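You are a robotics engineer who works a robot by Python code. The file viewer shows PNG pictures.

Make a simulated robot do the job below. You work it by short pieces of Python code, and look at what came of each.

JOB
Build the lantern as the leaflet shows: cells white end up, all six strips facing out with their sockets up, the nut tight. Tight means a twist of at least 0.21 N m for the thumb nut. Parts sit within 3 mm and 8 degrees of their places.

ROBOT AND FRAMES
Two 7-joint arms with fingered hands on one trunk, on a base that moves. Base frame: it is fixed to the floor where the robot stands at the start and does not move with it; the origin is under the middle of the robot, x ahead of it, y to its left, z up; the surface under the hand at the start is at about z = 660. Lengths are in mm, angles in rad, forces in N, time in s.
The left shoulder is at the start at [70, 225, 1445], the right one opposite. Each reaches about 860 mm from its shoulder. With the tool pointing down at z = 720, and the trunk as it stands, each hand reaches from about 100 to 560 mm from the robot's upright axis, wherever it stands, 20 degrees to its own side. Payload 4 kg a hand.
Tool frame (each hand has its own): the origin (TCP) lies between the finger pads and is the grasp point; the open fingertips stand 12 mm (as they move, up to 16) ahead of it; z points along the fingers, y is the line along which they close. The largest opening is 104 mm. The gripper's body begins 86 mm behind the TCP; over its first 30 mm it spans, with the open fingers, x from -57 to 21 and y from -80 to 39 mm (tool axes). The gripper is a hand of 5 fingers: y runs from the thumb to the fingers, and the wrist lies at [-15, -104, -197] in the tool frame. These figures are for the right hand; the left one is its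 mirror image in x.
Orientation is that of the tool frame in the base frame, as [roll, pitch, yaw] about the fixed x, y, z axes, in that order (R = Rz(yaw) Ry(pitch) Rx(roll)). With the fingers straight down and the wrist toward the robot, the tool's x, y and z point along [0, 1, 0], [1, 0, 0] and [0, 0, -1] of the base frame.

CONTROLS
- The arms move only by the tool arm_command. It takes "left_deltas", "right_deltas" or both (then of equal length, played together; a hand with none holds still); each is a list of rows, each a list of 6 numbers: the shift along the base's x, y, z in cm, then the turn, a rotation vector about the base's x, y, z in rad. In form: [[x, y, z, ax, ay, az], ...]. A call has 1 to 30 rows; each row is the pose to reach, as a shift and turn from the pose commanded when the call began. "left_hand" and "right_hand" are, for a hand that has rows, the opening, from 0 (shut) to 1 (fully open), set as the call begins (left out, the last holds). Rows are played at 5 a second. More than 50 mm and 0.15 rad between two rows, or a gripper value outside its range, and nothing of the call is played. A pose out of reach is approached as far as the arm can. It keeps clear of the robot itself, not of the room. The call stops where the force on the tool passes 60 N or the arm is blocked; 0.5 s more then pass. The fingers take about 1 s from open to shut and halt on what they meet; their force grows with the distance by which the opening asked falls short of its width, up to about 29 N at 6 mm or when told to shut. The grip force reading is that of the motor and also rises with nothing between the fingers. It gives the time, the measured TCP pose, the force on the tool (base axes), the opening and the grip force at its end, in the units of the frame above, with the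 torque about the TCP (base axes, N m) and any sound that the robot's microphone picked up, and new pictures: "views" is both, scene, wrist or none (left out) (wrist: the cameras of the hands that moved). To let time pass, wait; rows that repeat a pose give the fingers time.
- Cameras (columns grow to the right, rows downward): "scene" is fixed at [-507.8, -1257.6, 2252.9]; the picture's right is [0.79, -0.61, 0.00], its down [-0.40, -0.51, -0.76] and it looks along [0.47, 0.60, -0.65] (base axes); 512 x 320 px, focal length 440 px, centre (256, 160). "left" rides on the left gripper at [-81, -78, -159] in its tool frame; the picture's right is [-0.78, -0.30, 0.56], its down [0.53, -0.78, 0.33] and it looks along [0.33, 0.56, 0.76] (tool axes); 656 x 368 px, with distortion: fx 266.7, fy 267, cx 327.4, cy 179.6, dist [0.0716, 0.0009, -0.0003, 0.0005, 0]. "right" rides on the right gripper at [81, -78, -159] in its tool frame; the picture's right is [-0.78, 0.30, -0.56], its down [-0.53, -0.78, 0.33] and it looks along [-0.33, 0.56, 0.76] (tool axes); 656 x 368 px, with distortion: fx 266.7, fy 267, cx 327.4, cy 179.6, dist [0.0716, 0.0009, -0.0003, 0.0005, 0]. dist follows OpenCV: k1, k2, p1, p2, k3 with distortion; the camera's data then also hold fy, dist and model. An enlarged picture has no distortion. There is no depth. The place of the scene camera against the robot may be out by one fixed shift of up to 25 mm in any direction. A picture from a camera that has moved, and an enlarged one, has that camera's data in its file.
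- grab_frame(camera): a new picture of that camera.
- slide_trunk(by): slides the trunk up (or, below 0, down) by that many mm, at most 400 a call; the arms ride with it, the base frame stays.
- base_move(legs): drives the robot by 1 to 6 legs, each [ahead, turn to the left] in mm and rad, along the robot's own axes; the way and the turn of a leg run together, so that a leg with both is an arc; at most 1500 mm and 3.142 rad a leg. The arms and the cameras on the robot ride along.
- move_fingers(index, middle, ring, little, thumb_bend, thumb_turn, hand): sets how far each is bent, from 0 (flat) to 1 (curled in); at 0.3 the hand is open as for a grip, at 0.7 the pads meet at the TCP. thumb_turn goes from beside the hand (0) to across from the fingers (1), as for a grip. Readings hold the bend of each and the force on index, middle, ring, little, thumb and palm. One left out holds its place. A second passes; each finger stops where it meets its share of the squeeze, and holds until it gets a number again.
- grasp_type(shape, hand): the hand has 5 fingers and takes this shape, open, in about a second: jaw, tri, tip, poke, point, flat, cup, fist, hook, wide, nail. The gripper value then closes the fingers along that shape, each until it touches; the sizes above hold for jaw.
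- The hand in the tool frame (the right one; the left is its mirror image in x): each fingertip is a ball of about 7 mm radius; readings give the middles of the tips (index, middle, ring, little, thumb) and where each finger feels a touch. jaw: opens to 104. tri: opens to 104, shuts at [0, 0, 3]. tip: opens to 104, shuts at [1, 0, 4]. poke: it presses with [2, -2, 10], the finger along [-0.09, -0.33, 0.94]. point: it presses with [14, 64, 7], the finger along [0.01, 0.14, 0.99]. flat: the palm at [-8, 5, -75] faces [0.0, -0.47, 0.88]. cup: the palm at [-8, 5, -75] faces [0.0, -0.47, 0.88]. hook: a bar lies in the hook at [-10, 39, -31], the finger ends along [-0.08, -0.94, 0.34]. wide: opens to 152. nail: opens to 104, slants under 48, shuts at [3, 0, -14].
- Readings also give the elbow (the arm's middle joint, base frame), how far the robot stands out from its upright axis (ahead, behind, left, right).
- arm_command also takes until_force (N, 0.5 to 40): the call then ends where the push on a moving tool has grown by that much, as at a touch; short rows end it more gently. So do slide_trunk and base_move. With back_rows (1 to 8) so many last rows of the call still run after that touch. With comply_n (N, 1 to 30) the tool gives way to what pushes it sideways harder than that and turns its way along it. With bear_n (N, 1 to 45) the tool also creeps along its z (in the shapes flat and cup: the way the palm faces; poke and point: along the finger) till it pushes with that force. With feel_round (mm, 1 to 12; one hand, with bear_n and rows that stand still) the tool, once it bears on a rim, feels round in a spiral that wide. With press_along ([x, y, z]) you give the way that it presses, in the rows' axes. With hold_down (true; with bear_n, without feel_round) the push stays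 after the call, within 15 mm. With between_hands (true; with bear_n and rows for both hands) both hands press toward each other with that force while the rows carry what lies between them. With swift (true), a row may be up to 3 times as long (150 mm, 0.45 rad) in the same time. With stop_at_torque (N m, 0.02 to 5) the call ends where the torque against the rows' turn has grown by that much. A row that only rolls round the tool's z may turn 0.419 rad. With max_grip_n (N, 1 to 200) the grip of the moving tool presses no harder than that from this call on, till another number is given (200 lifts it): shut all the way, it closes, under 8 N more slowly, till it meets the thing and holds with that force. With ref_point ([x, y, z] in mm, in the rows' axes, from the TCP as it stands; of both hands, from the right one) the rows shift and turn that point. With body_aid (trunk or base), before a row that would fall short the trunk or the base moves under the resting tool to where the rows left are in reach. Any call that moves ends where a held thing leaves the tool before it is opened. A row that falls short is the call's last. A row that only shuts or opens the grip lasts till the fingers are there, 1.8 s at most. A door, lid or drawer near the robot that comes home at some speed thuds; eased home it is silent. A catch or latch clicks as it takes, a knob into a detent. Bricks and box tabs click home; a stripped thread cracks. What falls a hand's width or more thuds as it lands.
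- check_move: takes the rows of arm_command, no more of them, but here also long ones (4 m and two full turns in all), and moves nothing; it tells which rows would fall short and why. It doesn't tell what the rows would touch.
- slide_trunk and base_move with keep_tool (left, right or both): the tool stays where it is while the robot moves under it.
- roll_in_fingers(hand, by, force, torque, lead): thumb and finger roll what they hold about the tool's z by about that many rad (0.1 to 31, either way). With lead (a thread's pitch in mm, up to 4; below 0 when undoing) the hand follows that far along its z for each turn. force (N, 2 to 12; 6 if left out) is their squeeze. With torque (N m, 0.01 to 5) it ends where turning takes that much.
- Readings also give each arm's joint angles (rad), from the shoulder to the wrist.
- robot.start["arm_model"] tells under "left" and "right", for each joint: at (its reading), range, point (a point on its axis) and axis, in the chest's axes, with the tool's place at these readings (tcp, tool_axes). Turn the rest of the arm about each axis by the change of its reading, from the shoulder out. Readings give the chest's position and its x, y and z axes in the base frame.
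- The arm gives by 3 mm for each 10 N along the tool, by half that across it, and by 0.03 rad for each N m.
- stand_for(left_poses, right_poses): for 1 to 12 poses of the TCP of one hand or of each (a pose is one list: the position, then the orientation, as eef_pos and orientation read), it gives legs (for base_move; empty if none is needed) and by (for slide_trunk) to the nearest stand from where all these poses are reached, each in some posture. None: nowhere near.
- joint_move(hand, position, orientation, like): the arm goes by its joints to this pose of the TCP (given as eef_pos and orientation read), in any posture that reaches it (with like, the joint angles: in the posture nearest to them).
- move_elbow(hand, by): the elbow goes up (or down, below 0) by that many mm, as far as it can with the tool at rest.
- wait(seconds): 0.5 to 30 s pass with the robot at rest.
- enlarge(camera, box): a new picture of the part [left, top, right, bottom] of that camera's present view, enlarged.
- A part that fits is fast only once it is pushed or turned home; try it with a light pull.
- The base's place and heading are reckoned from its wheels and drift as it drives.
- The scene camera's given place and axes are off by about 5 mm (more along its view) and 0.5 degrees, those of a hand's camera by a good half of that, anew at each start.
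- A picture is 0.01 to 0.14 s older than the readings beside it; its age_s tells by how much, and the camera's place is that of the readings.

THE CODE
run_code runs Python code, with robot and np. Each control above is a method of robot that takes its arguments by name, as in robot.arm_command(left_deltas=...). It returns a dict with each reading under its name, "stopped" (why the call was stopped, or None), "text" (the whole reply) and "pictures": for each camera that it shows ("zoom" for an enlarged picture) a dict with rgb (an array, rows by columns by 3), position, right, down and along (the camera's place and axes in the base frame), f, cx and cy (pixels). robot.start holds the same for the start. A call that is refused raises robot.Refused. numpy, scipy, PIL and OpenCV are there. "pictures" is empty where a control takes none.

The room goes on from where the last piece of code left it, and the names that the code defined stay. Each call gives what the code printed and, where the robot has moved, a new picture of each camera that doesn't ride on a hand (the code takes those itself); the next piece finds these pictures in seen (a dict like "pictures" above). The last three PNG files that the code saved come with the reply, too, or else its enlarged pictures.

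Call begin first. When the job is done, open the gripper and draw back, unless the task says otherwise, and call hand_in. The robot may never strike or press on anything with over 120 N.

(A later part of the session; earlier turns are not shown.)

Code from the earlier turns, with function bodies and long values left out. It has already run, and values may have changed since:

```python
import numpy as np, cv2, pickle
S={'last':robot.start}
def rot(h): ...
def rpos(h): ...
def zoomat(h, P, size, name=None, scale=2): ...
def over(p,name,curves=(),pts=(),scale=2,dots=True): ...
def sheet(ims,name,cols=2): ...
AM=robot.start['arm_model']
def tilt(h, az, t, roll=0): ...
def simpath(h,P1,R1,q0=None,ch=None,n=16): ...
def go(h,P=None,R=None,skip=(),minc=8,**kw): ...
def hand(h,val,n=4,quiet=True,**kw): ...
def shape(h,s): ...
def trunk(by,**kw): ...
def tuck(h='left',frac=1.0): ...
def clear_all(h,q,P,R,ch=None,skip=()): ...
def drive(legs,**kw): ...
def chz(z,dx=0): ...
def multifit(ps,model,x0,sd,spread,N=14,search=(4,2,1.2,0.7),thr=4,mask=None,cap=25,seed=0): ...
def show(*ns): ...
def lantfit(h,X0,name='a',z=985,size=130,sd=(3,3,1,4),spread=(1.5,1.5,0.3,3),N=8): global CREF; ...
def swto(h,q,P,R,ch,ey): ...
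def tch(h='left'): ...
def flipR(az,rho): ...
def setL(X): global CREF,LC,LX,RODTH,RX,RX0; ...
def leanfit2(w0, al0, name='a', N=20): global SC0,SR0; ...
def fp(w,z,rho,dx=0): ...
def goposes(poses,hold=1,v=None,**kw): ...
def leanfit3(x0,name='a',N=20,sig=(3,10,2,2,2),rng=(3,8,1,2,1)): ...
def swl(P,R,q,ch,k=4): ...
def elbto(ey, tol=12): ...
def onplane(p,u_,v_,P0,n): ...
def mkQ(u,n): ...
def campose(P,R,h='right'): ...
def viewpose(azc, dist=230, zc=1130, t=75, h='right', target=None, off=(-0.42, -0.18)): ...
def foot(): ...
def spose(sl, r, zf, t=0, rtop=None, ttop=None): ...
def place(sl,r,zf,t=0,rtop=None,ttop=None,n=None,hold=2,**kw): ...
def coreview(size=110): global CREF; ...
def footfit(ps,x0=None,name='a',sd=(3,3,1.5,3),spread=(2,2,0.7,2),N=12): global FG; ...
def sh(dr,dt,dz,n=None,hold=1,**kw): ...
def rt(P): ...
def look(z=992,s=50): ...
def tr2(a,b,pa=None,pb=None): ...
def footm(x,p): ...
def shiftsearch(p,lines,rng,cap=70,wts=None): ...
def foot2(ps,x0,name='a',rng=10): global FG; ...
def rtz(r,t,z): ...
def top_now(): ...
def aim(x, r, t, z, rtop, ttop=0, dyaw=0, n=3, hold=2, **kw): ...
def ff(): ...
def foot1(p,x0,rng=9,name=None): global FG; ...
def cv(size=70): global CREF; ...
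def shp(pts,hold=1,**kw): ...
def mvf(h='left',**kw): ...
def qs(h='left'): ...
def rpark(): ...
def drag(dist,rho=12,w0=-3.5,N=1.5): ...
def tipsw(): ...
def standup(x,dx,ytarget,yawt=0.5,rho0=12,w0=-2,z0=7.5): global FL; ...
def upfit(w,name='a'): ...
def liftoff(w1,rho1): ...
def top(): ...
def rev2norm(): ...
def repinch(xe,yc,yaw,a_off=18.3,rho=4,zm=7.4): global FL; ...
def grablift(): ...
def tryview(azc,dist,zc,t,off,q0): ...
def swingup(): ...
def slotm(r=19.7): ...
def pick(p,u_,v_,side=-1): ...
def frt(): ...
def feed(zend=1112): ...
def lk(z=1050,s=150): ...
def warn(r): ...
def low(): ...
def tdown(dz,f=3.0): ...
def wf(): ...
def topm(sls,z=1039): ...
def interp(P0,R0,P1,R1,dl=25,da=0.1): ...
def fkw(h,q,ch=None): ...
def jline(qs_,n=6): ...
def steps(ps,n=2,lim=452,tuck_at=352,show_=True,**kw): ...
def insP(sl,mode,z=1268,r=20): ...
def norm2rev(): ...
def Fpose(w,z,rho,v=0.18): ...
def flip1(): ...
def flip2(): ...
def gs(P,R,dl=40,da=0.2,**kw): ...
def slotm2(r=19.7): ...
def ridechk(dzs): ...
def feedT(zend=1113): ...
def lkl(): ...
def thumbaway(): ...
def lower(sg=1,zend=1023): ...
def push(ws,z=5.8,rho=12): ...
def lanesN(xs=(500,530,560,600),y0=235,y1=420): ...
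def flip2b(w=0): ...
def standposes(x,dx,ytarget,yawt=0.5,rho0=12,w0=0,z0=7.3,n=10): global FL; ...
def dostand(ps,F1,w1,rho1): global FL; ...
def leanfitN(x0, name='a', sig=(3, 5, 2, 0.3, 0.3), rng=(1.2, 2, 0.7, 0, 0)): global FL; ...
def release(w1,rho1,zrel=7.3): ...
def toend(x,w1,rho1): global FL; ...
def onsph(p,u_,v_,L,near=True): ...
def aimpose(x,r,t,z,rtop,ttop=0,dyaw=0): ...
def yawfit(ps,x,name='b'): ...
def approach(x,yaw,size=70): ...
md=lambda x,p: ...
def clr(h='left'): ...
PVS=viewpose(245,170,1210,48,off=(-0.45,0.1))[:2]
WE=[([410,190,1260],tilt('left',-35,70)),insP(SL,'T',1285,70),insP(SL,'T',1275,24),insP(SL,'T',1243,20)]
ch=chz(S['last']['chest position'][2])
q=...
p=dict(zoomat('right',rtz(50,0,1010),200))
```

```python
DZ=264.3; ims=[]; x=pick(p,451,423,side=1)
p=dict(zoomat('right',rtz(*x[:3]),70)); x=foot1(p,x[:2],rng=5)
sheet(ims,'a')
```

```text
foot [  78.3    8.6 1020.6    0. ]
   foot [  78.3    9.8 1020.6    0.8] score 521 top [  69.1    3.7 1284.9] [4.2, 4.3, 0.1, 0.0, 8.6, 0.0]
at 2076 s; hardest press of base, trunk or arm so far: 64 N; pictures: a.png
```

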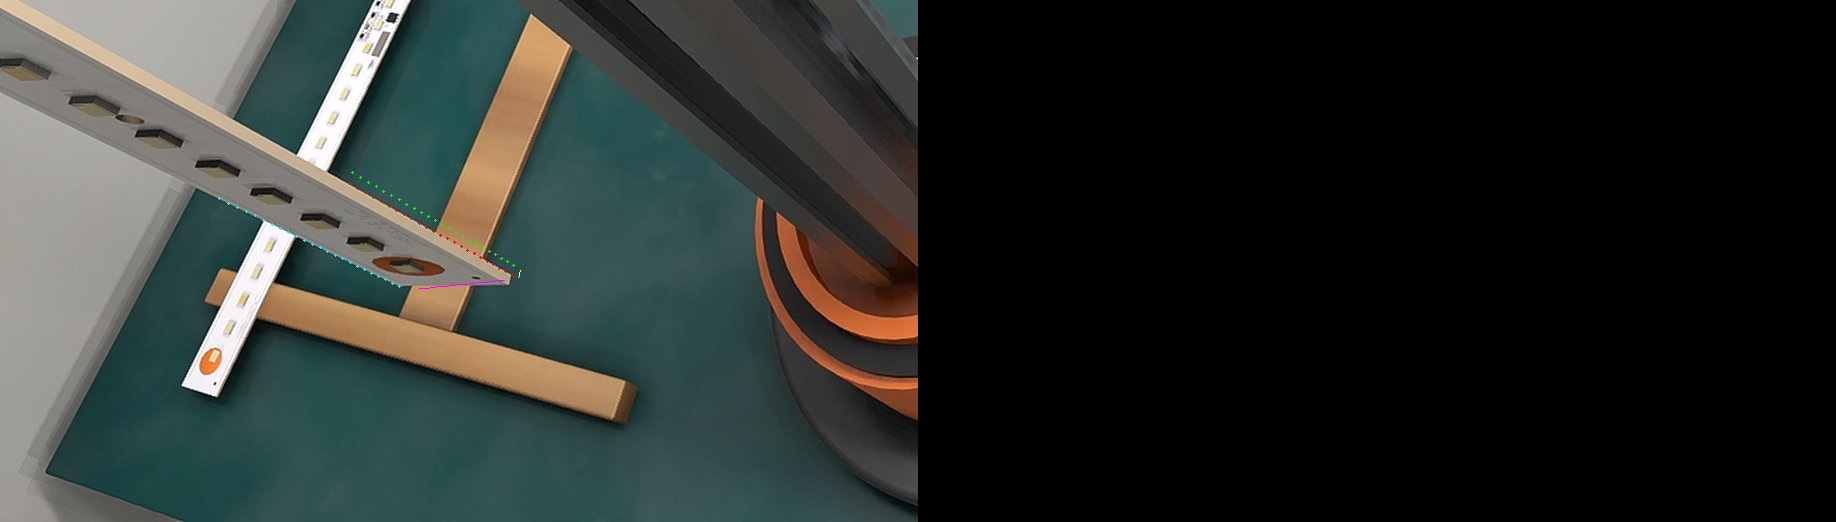

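```python
aim([79,9,1020.6],34,0,1014,31,0,0,n=5,hold=1); qs(); tuck('left') if S['last']['left_elbow'][1]>305 else None
ps_=cv(80); q0=np.array(S['last']['right_joint angles']); PVL=viewpose(250,275,1025,90,off=(-0.36,0.03))[:2]
sp=simpath('right',*PVL,q0,None,8); print([round(min(clear_all('right',s[0],s[2],s[3]).values())) for s in sp])
go('right',*PVL,quiet=True); pl=cv(80)
x=foot2([ps_,pl],[34,0,1014],name='a',rng=8); print('DZ',top_now()[2]-x[2]); x=yawfit([ps_,pl],x); print('DZ',top_now()[2]-x[2])
```

```text
[-28.6, 309.2, 1122.8] [-0.019, 0.255, 0.031, 2.143, 1.098, -0.709, 0.878] out 369.0
    tuck [ -32.  309. 1122.] -> [ -31.1  277.4 1117.3] tcp off [ 0.9 -0.3  1.1]
[52, 51, 51, 50, 50, 50, 51, 51, 52]
   coarse [  28.    -8.6 1014.3    0. ]
   edgefit [  30.     -6.34 1014.38   -2.14] inl [17, 24, 1, 0, 0, 24, 24, 24, 14, 4]
   FOOT r,t,z,yaw [  30.    -6.3 1014.4   -2.1] TCP [  32.    -2.6 1280.1]
DZ 264.4015736753553
[(6309, [29.9, -5.7, 1014.4, -5.7]), (6308, [29.9, -5.7, 1014.4, -5.7]), (6289, [30.4, -5.7, 1014.4, -2.3])]
DZ 264.40749867585976
at 2081 s; hardest press of base, trunk or arm so far: 64 N; pictures: scene, a.png, b.png
```

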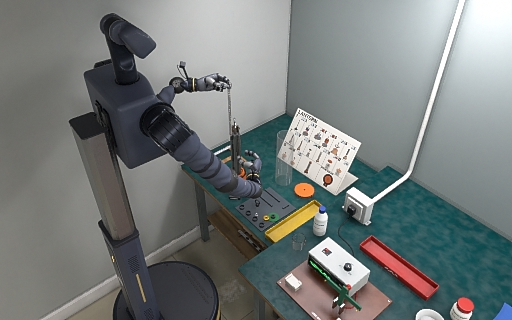

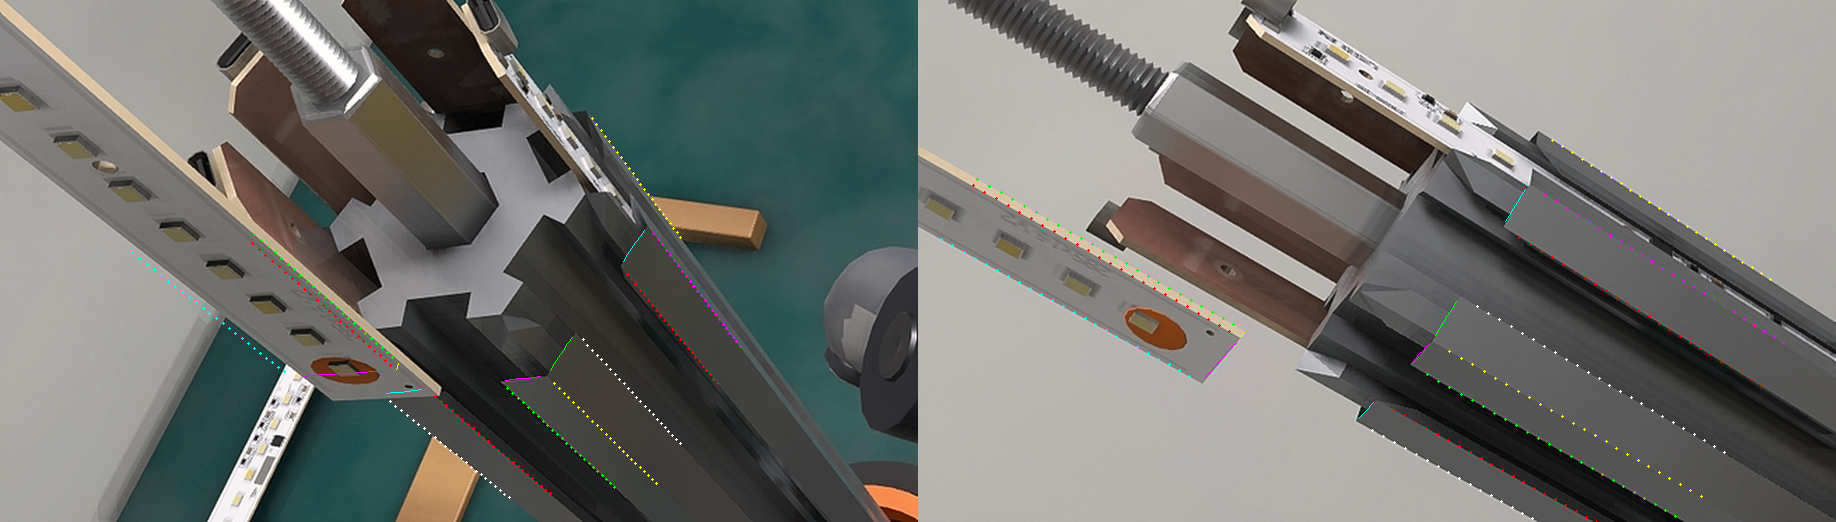

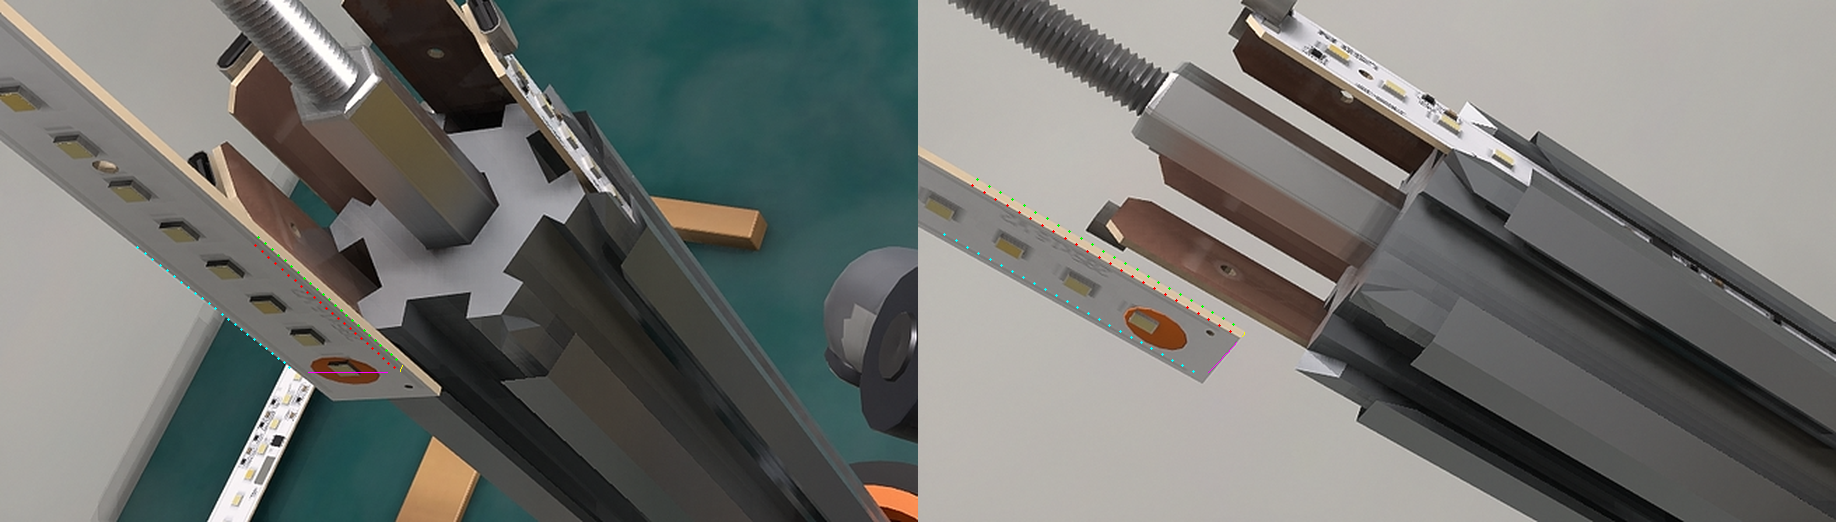

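```python
DZ=264.4; go('right',*PVS,quiet=True); p=cv(70); FG=top_now(); zf=FG[2]-DZ
def footfit(p,x0,spread=(2.5,2.5,0,2),N=24,name=None):
    global FG
    FG=top_now(); zf=FG[2]-DZ
    import io,contextlib
    with contextlib.redirect_stdout(io.StringIO()):
        x=multifit([p],lambda x,p:(lambda m:m+[m[3],m[3]])(footm(x,p)),[x0[0],x0[1],zf,x0[3] if len(x0)>3 else 0],(2,2,0.02,2),spread,N=N,search=(1.5,0.8,0.4),thr=8,cap=40)
    ims.append(over(p,None,footm(x,p),scale=1.4)); print('   foot',x.round(1),'top',rt(top_now()),S['last']['left_finger forces']); return x
ims=[]; x=footfit(p,[35,0,0,-2]); sheet(ims,'a')
```

```text
foot [  34.5    0.5 1014.4   -3.2] top [  31.     0.  1278.8] [4.2, 4.3, 0.1, 0.0, 8.7, 0.0]
at 2083 s; hardest press of base, trunk or arm so far: 64 N; pictures: scene, a.png
```

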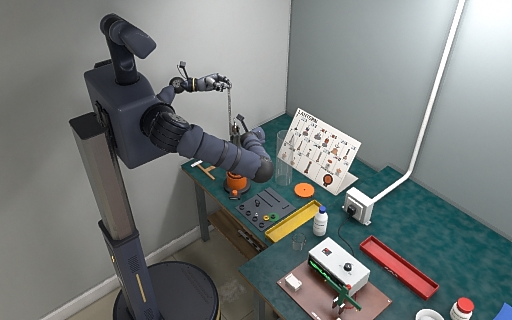

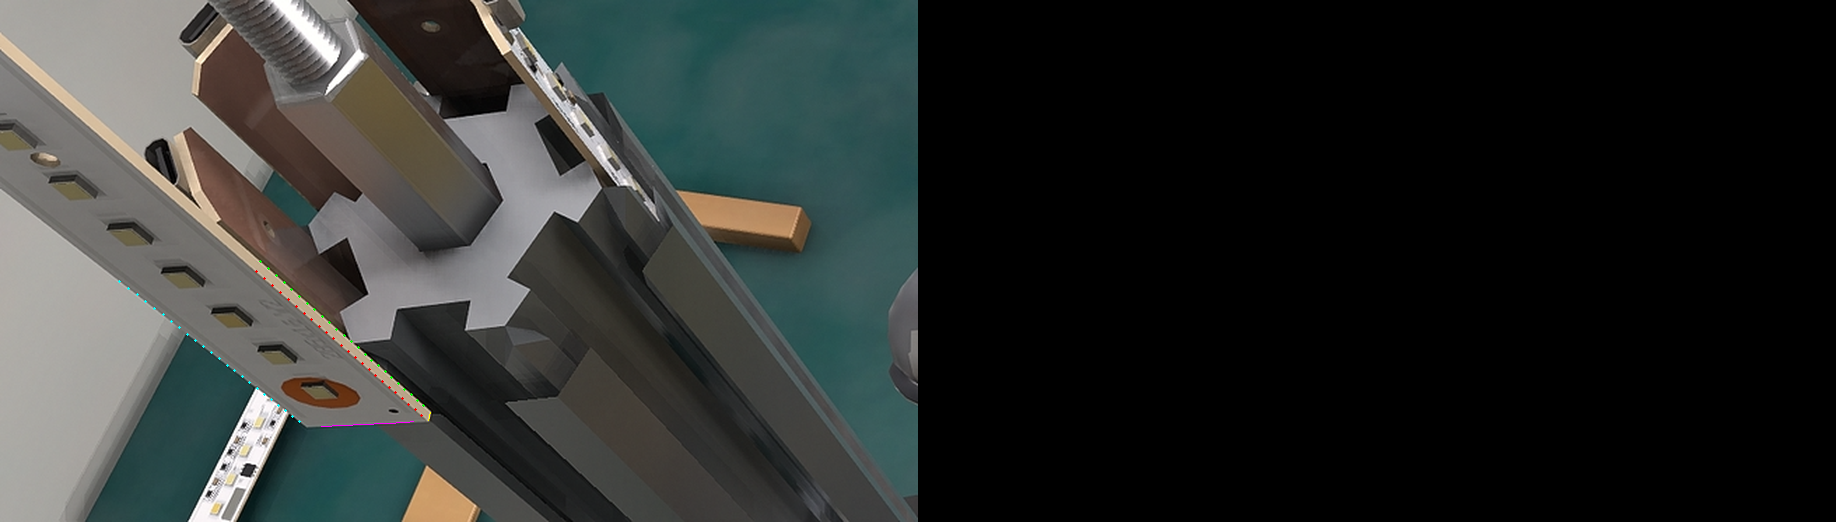

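```python
def approach2(x,yaw):
    aim(x,26,0,1009,26,0,-yaw,n=4,hold=1); qs(); x=footfit(cv(70),[26,0,0,0])
    if not(abs(x[0]-26)<7 and abs(x[1])<5): return False
    aim(x,24.5,0,1007,26,0,0,n=2,hold=1); x=footfit(cv(70),[24.5,0,0,0],spread=(1.5,1.5,0,1.5),N=14)
    if not(abs(x[0]-24.5)<4 and abs(x[1])<3): return False
    aim(x,24,0,1001.8,25.5,0,0,n=2,hold=0); aim([24,0,1001.8],18.3,0,1001.8,24,0,0,n=2,hold=1); ff(); qs()
    ims.append(over(cv(55),None,slotm2(),scale=1.4)); return True
ims=[]; print(approach2(x,-2.8)); sheet(ims,'a')
```

```text
[-38.0, 298.9, 1119.9] [-0.04, 0.223, 0.026, 2.149, 1.025, -0.675, 0.887] out 357.0
   foot [  28.4   -1.2 1009.    -0.5] top [  26.2   -0.1 1273.4] [4.2, 4.3, 0.0, 0.0, 8.5, 0.0]
   foot [  24.5   -0.8 1007.    -0.5] top [  26.    -0.  1271.4] [4.3, 4.3, 0.1, 0.0, 8.5, 0.0]
    ff [4.2, 4.2, 0.0, 0.1, 8.4, 0.1] F [-0.8  0.3 -0.6] top [  24.     0.2 1266. ]
     [-40.5, 304.3, 1119.9] [-0.047, 0.239, 0.009, 2.112, 1.091, -0.613, 0.803] out 362.0
True
at 2086 s; hardest press of base, trunk or arm so far: 64 N; pictures: scene, a.png
```

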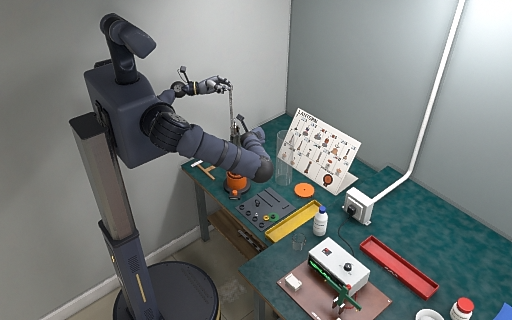

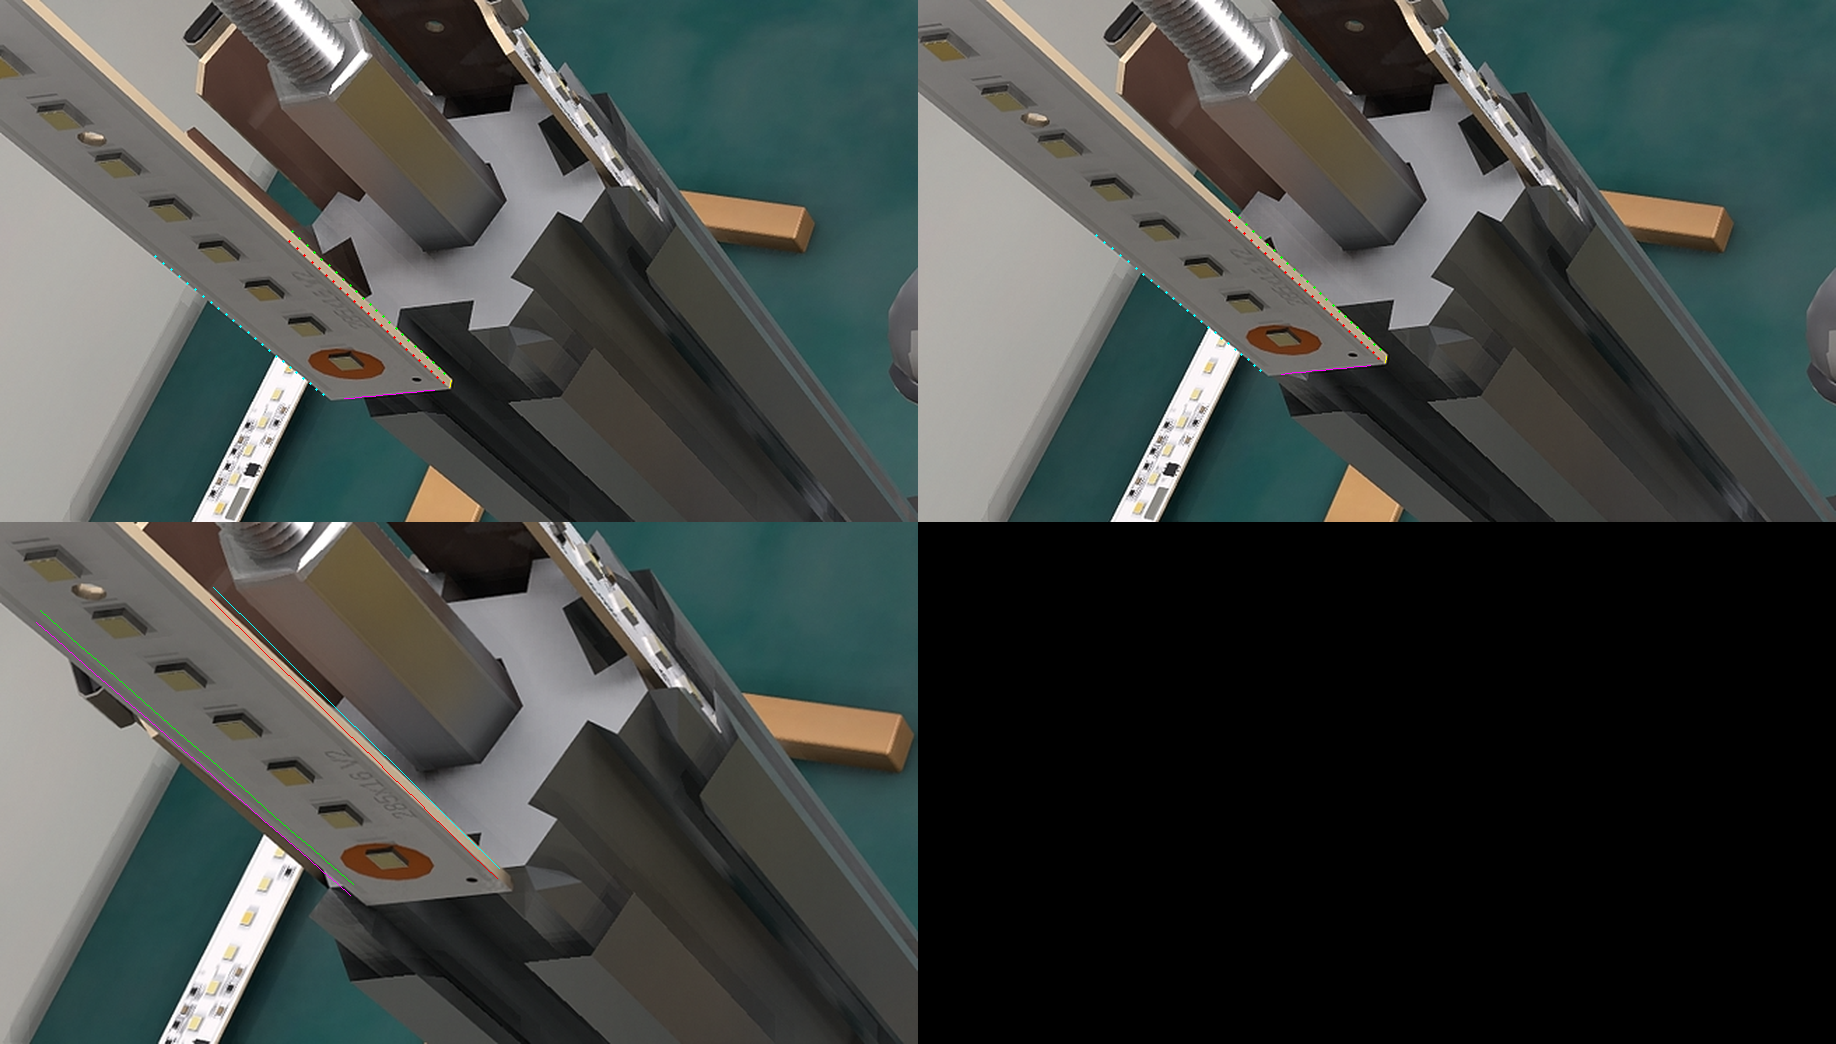

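```python
r=shp([(-1.5,0,-3),(-2.3,0,-7),(-3,0,-11),(-3.3,0,-15),(-3.3,0,-20),(-3.3,0,-25)],until_force=3); print(r['stopped']); wf(); qs()
p=cv(70); sheet([over(p,None,slotm2(),scale=1.4)],'a')
```

```text
None
   top [  20.7    0.3 1240.8] f [-0.01 -0.27 -0.65] [4.3, 4.1, 0.1, 0.0, 8.5, 0.1] out 371.0 q5-7 [1.19, -0.541, 0.689]
     [-48.1, 310.1, 1122.7] [-0.068, 0.262, -0.019, 2.046, 1.19, -0.541, 0.689] out 371.0
at 2088 s; hardest press of base, trunk or arm so far: 64 N; pictures: scene, a.png
```

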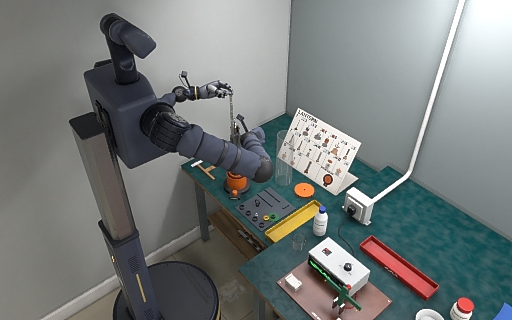

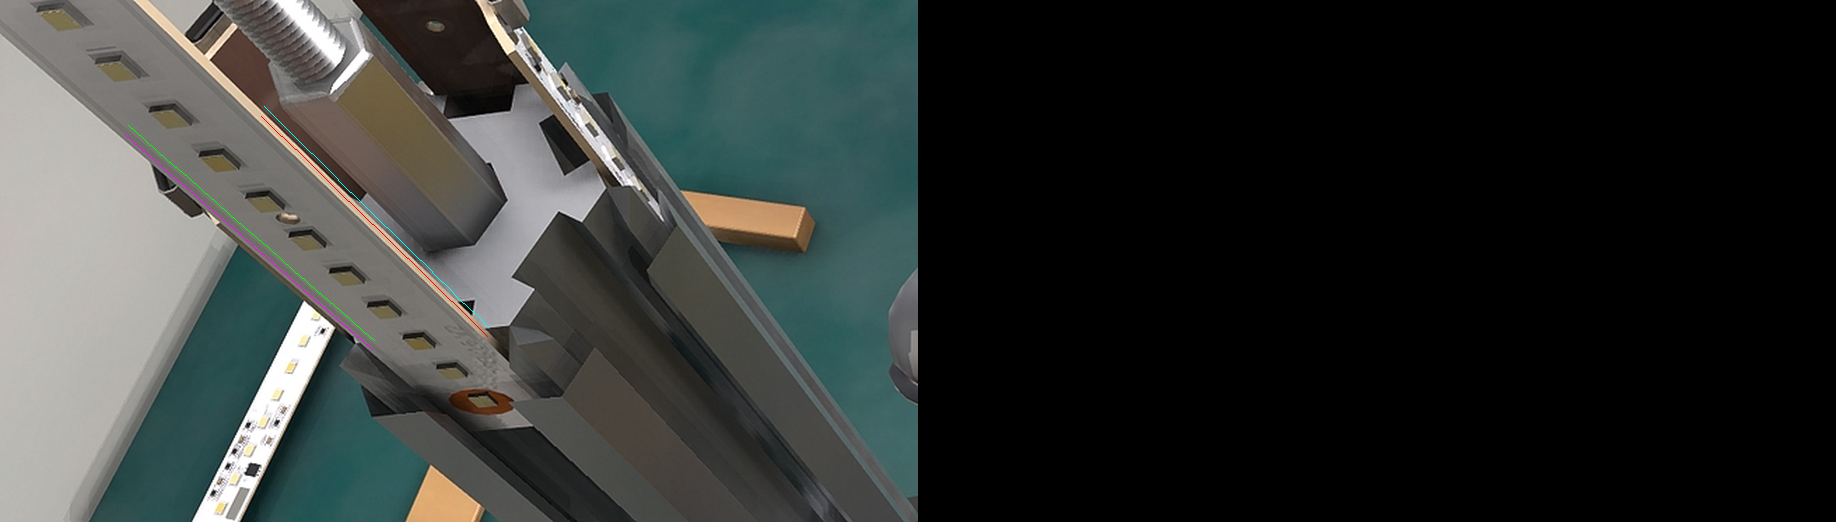

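```python
rpark(); ridechk([0,-120,-225]); qs()
for i,t in enumerate(S['last']['left_fingertips']): print(i, rt(rpos('left')+rot('left')@np.array(t)))
feedT(1120); ims=[]; lkl(); tch(); qs(); sheet(ims,'a')
```

```text
0 [{}, {}]
-120 [{'rod': 7, 'core': 34, 'strips': 35}, {}]
-225 [{'rod': -2, 'core': -9, 'strips': -9}, {}]
     [-48.1, 310.1, 1122.7] [-0.068, 0.262, -0.017, 2.047, 1.189, -0.541, 0.693] out 371.0
0 [  15.7    1.4 1248.4]
1 [  14.9    0.9 1230.9]
2 [  27.5  -68.1 1214.2]
3 [  27.2  -74.  1203.4]
4 [  27.7    0.6 1238.4]
   top [  20.6    0.4 1196.8] f [ 0.1  -0.01 -0.3 ] [5.4, 3.5, 0.0, 0.1, 9.0, 0.0] out 374.0
   top [  20.5    0.4 1152.9] f [ 0.08 -0.37 -0.04] [5.0, 3.2, 0.0, 0.1, 8.1, 0.1] out 374.0
   STOP the force on the tool changed by as much as was asked; the commanded pose is now the measured one
   top [  20.5    0.4 1131.5] f [-0.98  0.2   0.41] [5.5, 3.2, 0.0, 0.0, 7.9, 0.1] out 375.0
   top [  19.9    0.4 1131.5] f [-0.73  0.18  0.29] [5.6, 3.1, 0.1, 0.0, 8.2, 0.1] out 375.0 q5-7 [1.19, -0.532, 0.698]
   top [  20.     0.4 1119.8] f [-0.57  0.16  0.45] [5.3, 2.9, 0.0, 0.0, 8.0, 0.1] out 375.0
   tips [[-9.3, 6.3, 3.7], [7.8, 5.7, 3.6]] [-1.3, -6.5, 2.7] touch [[-9.2, 1.5, 3.2], [8.0, 0.1, 3.7], None, None, [0.6, -1.6, 4.2]] ff [5.3, 2.9, 0.0, 0.0, 8.0, 0.1]
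     [-46.6, 313.1, 1003.9] [-0.066, 0.274, -0.024, 2.042, 1.194, -0.531, 0.696] out 375.0
at 2103 s; hardest press of base, trunk or arm so far: 64 N; pictures: scene, a.png
```

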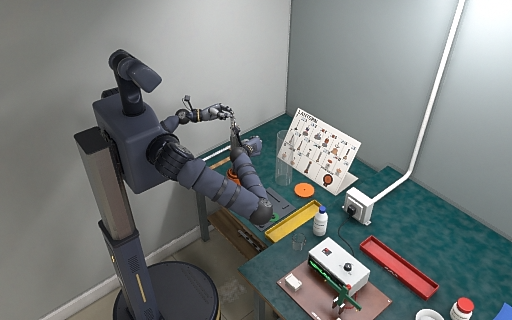

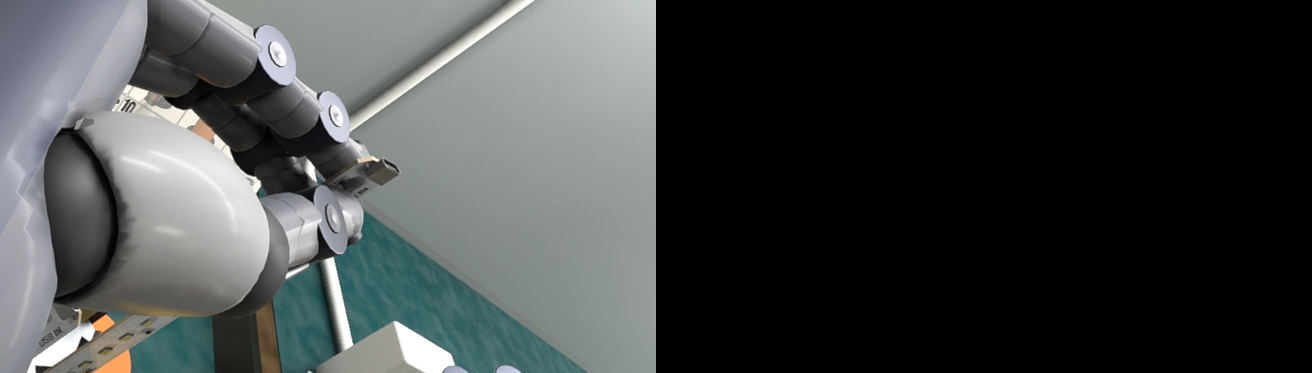

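```python
def fingersaway():
    for k in range(10):
        T=S['last']['left_fingertips']
        if min(T[0][1],T[1][1])>76: break
        mvf(index=0.08,middle=0.08) if T[1][1]<80 else mvf(index=0.08)
        T=S['last']['left_fingertips']; print([rt(rpos('left')+rot('left')@np.array(T[i])) for i in (0,1,4)],S['last']['left_finger forces'])
    wf(); tch(); lkl()
ims=[]; fingersaway(); sheet(ims,'a')
```

```text
[array([  -1.6,    4.3, 1131. ]), array([  -0.7,    6.3, 1114.5]), array([  27.6,    0.9, 1117.8])] [0.0, 0.0, 0.0, 0.0, 0.2, 0.0]
[array([ -17.1,    2.8, 1127.7]), array([ -26.8,    7. , 1110.3]), array([  27.6,    0.9, 1117.9])] [0.0, 0.0, 0.0, 0.1, 0.3, 0.0]
[array([ -31.8,   -2.3, 1129. ]), array([ -52.1,   -1.5, 1112.9]), array([  27.6,    0.9, 1117.9])] [0.1, 0.1, 0.0, 0.1, 0.3, 0.0]
[array([ -39.3,   -4. , 1129.8]), array([ -66.2,  -10.8, 1112.8]), array([  27.6,    0.9, 1117.9])] [0.0, 0.1, 0.1, 0.0, 0.3, 0.0]
[array([ -39.3,   -4. , 1129.8]), array([ -73.6,  -18.7, 1115.1]), array([  27.6,    0.9, 1117.9])] [0.1, 0.1, 0.0, 0.0, 0.3, 0.0]
[array([ -39.5,   -3.9, 1131. ]), array([ -73.6,  -18.7, 1115.1]), array([  27.6,    0.9, 1117.9])] [0.1, 0.0, 0.0, 0.0, 0.3, 0.0]
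[array([ -40.5,   -3.6, 1130.6]), array([ -73.6,  -18.7, 1115.1]), array([  27.6,    0.9, 1117.9])] [0.0, 0.1, 0.0, 0.1, 0.4, 0.0]
[array([ -43.9,   -6.4, 1131.5]), array([ -73.6,  -18.7, 1115.1]), array([  27.6,    0.9, 1117.9])] [0.1, 0.0, 0.1, 0.1, 0.3, 0.1]
[array([ -51.7,  -12.1, 1132.3]), array([ -73.6,  -18.7, 1115.1]), array([  27.6,    0.9, 1117.9])] [0.1, 0.0, 0.0, 0.0, 0.3, 0.0]
[array([ -56.8,  -15. , 1133.5]), array([ -73.6,  -18.7, 1115.1]), array([  27.6,    0.9, 1117.9])] [0.1, 0.0, 0.0, 0.0, 0.4, 0.1]
   top [  20.     0.4 1119.8] f [ 0.6  -0.14  0.01] [0.1, 0.0, 0.0, 0.1, 0.3, 0.1] out 375.0 q5-7 [1.196, -0.531, 0.695]
   tips [[-9.4, 79.5, -7.9], [10.1, 95.2, -10.5]] [0.3, -6.4, 3.9] touch [None, None, None, None, [1.2, 1.1, 3.8]] ff [0.1, 0.0, 0.0, 0.1, 0.3, 0.1]
at 2115 s; hardest press of base, trunk or arm so far: 64 N; pictures: scene, a.png
```

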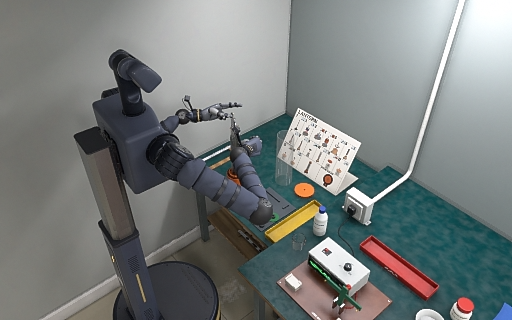

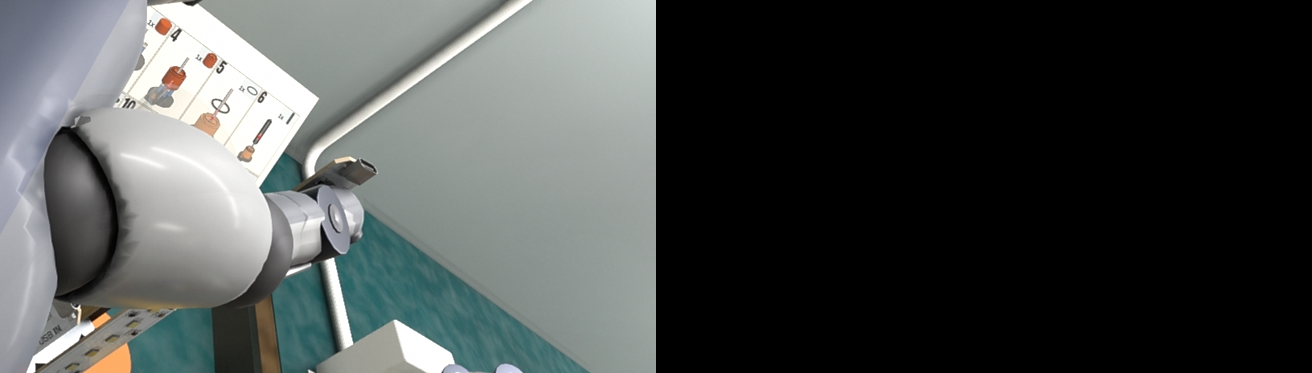

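```python
ims=[]; lower(); tch(); sheet(ims[-4:],'a')
```

```text
top [  20.1    0.3 1089.8] f [0.42 0.31 0.22] [0.0, 0.1, 0.1, 0.0, 0.4, 0.1] out 376.0
   top [  20.     0.3 1059.8] f [ 0.39  0.3  -0.07] [0.0, 0.0, 0.0, 0.0, 0.6, 0.0] out 375.0
   top [  20.     0.5 1029.9] f [ 0.4   0.21 -0.02] [0.1, 0.0, 0.1, 0.0, 0.6, 0.0] out 374.0
   top [  20.     0.4 1022.9] f [ 0.45 -0.08 -0.12] [0.1, 0.0, 0.0, 0.0, 0.4, 0.0] out 375.0
   tips [[-9.7, 89.9, -17.7], [10.1, 95.2, -10.5]] [0.3, -6.4, 3.9] touch [None, None, None, None, [-0.4, 1.3, 3.9]] ff [0.1, 0.0, 0.0, 0.0, 0.4, 0.0]
at 2126 s; hardest press of base, trunk or arm so far: 64 N; pictures: scene, a.png
```

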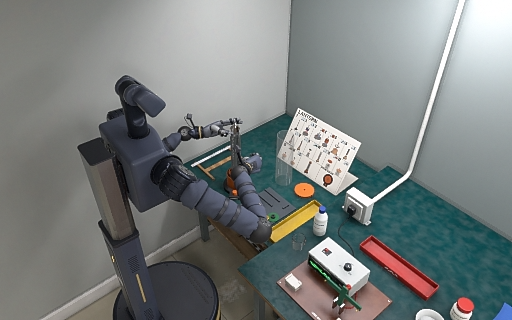

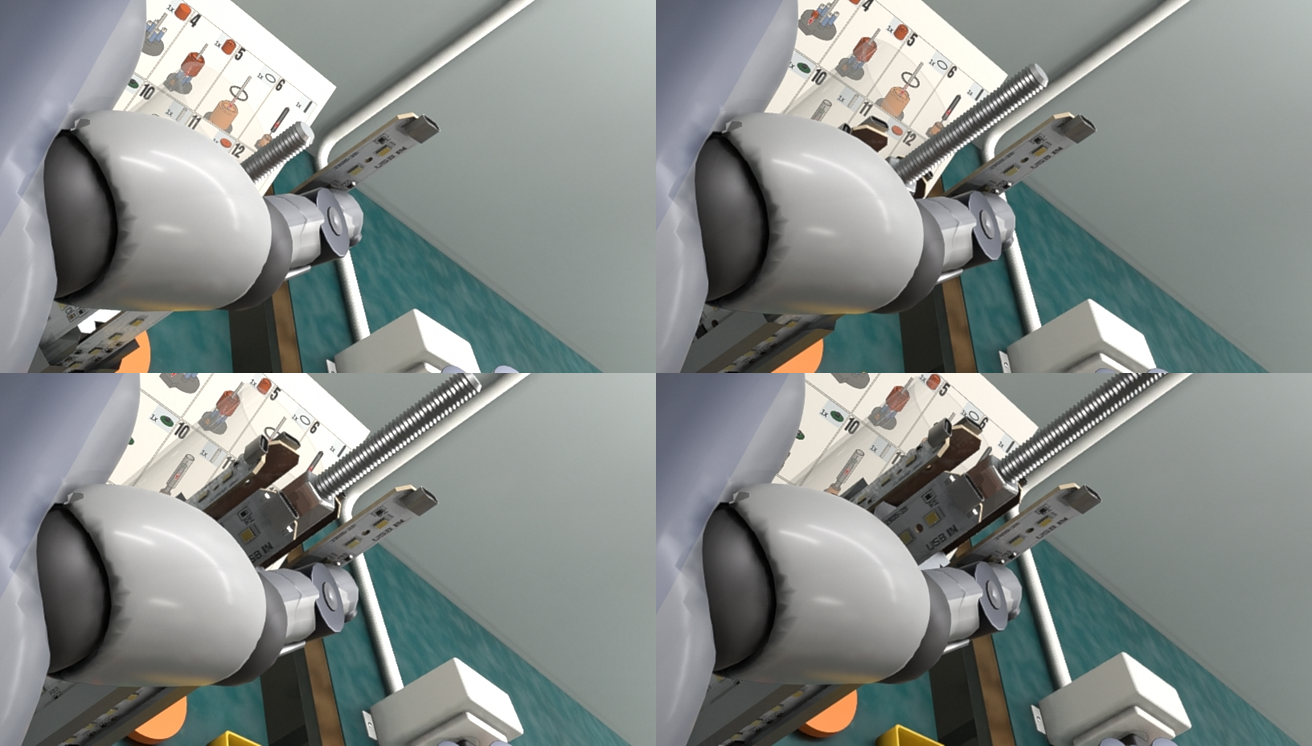

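```python
def letgo():
    for k in range(2): sh(0.8,0,0,n=1,hold=1); wf()
    lkl(); r=mvf(thumb_bend=0.3); wf(); lkl()
ims=[]; letgo(); top(); NSTRIP=5; qs()
go('right',*PVS,quiet=True); X=lantfit('right',LX,name=None); p=cv(110)
sheet(ims+[over(p,None,topm([317.7,17.7,77.7,137.7,197.7]),scale=1.4)],'a'); print(X)
```

```text
top [  20.7    0.3 1022.8] f [ 0.33 -0.22  0.35] [0.1, 0.1, 0.1, 0.1, 0.3, 0.1] out 375.0 q5-7 [1.197, -0.527, 0.689]
   top [  21.5    0.4 1022.9] f [-0.03  0.06 -0.41] [0.0, 0.0, 0.1, 0.0, 0.0, 0.0] out 375.0 q5-7 [1.196, -0.527, 0.691]
   top [  21.5    0.4 1022.9] f [0.26 0.02 0.02] [0.1, 0.1, 0.0, 0.1, 0.0, 0.1] out 375.0 q5-7 [1.196, -0.527, 0.691]
left pos [ 410.4  123.2 1240. ] rpy [102.5  86.2  33.2] F [0.1, 0.4, -0.6] T [0.0, 0.0, 0.0] gap 135.4 ff [0.0, 0.0, 0.1, 0.0, 0.1, 0.0]
right pos [ 400.5  -10.7 1181.1] rpy [-179.6  -59.9   74.8] F [-0.4, 0.2, 0.3] T [-0.02, -0.01, -0.01] gap 30.7 ff [0.1, 0.1, 0.1, 0.0, 0.1, 0.0]
   chest [-114.8, 0.3, 1441.8] [-937.0, 3.0]
     [-47.7, 313.3, 1123.8] [-0.07, 0.269, -0.023, 2.049, 1.185, -0.536, 0.7] out 373.0
   scores [4515, 4514, 4514, 4513, 2558, 2246]
   edgefit [ 433.42  128.35 1004.14   17.56] inl [23, 24, 24, 6, 4, 15, 24, 20, 6, 6, 24, 22]
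[ 433.42  128.35 1004.14   17.56]
at 2134 s; hardest press of base, trunk or arm so far: 64 N; pictures: scene, a.png
```

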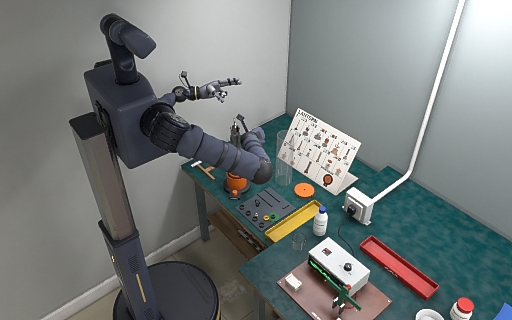

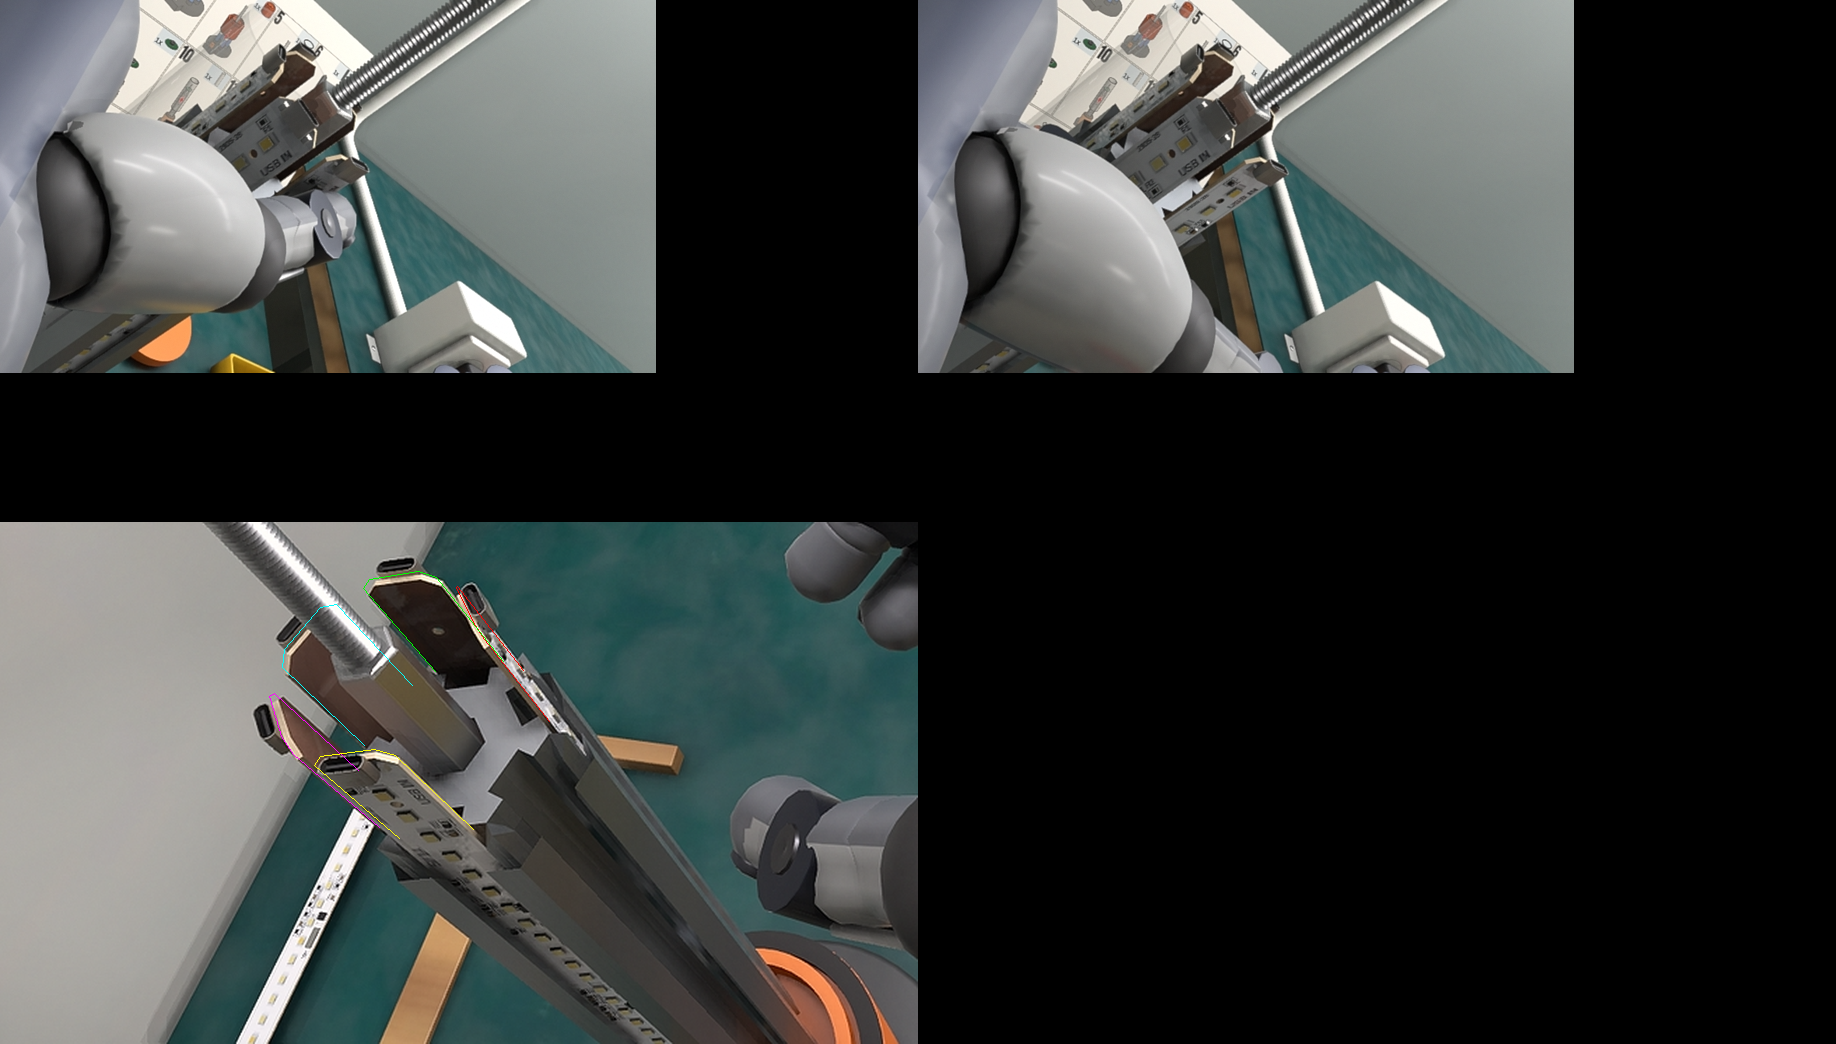

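```python
setL([433.3,128.1,1004.3,17.6]); rpark(); go('right',[257,-10,1183],tilt('right',75,60),quiet=True)
shape('left','tri'); hand('left',0.18,4); tuck('left')
gs(*WE[0],dl=20,da=0.08,tuck_at=310); gs([433,231,1180],tilt('left',-10,45),dl=25,da=0.12,tuck_at=315)
drive([[147,0]]); clr(); clr('right')
```

```text
tuck [ -47.  313. 1124.] -> [ -47.4  281.5 1119.5] tcp off [ 0.9 -1.8  0.5]
     [-40.2, 262.2, 1112.3] [-0.044, 0.113, -0.099, 2.393, -0.152, -1.068, 1.587] out 314.0
     [47.7, 282.7, 1126.9] [0.227, 0.199, -0.377, 2.129, -0.548, -1.686, 1.85] out 348.0
left pos [ 577.6  231.3 1178.9] rpy [179.6  45.1 169.8] F [0.8, 0.8, 0.1] T [0.0, 0.01, 0.04] gap 19.0 ff [0.0, 0.1, 0.0, 0.0, 0.0, 0.1]
right pos [ 402.7   -8.  1182.6] rpy [-179.7  -60.1   74.9] F [0.0, 0.3, 0.4] T [0.02, 0.03, 0.01] gap 30.7 ff [0.1, 0.0, 0.0, 0.1, 0.0, 0.0]
   base [26.6, 2.3, -0.004] chest [29.2, -0.8, 1441.8] elbows [190.8, 282.6, 1126.8] [214.9, -461.5, 1244.9] [570.0, 270.0, 348.0, 531.0]
{}
{}
at 2155 s; hardest press of base, trunk or arm so far: 64 N; pictures: scene
```

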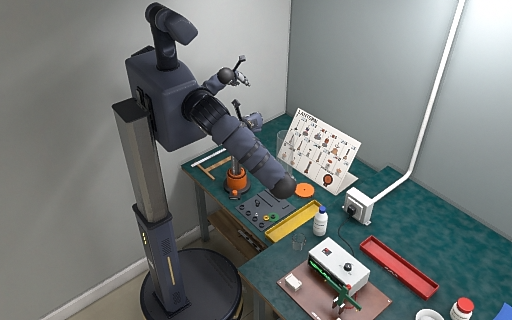

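```python
gs([580,280,1080],tilt('left',-3,12)); gs([540,340,1040],flipR(2.4,6),tuck_at=366); ridechk([-120,-244])
trunk(1196-S['last']['chest position'][2]); gs([490,355,735],flipR(2.4,2),tuck_at=350); clr()
p=lanesN((440,500,530,560,600),350,430); sheet([over(p,None,[],scale=1.4)],'a')
```

```text
[249.1, 273.3, 1151.6] [0.414, 0.164, -0.304, 1.686, -0.438, -1.943, 1.63] out 337.0
     [236.7, 298.6, 1147.6] [0.368, 0.227, -0.131, 1.621, -0.307, -1.998, 1.525] out 400.0
-120 [{}, {}]
-244 [{'core': 63, 'strips': 64}, {}]
left pos [537.6 340.3 794.9] rpy [-173.9   -0.2 -177.6] F [0.3, 0.3, -0.6] T [-0.04, -0.02, 0.04] gap 19.0 ff [0.1, 0.0, 0.0, 0.0, 0.0, 0.0]
right pos [402.3  -8.8 937.1] rpy [-179.7  -60.1   74.9] F [0.1, -0.4, -0.4] T [0.0, 0.03, -0.01] gap 30.7 ff [0.0, 0.0, 0.0, 0.1, 0.1, 0.1]
   chest [30.1, 0.6, 1195.4] [-691.0, 249.0]
     [174.8, 304.9, 884.6] [0.178, 0.255, -0.154, 1.66, -0.353, -1.883, 1.614] out 412.0
{'rod': 73, 'core': 53, 'strips': 55, 'table': 59, 'wall': 61}
   x 440 [(352.6, 5.1), (399.1, 8.8)]
   x 500 [(406.5, 16.4)]
   x 530 [(407.7, 16.7)]
   x 560 [(408.9, 16.8)]
   x 600 [(410.7, 16.5)]
at 2165 s; hardest press of base, trunk or arm so far: 64 N; pictures: scene, a.png
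```

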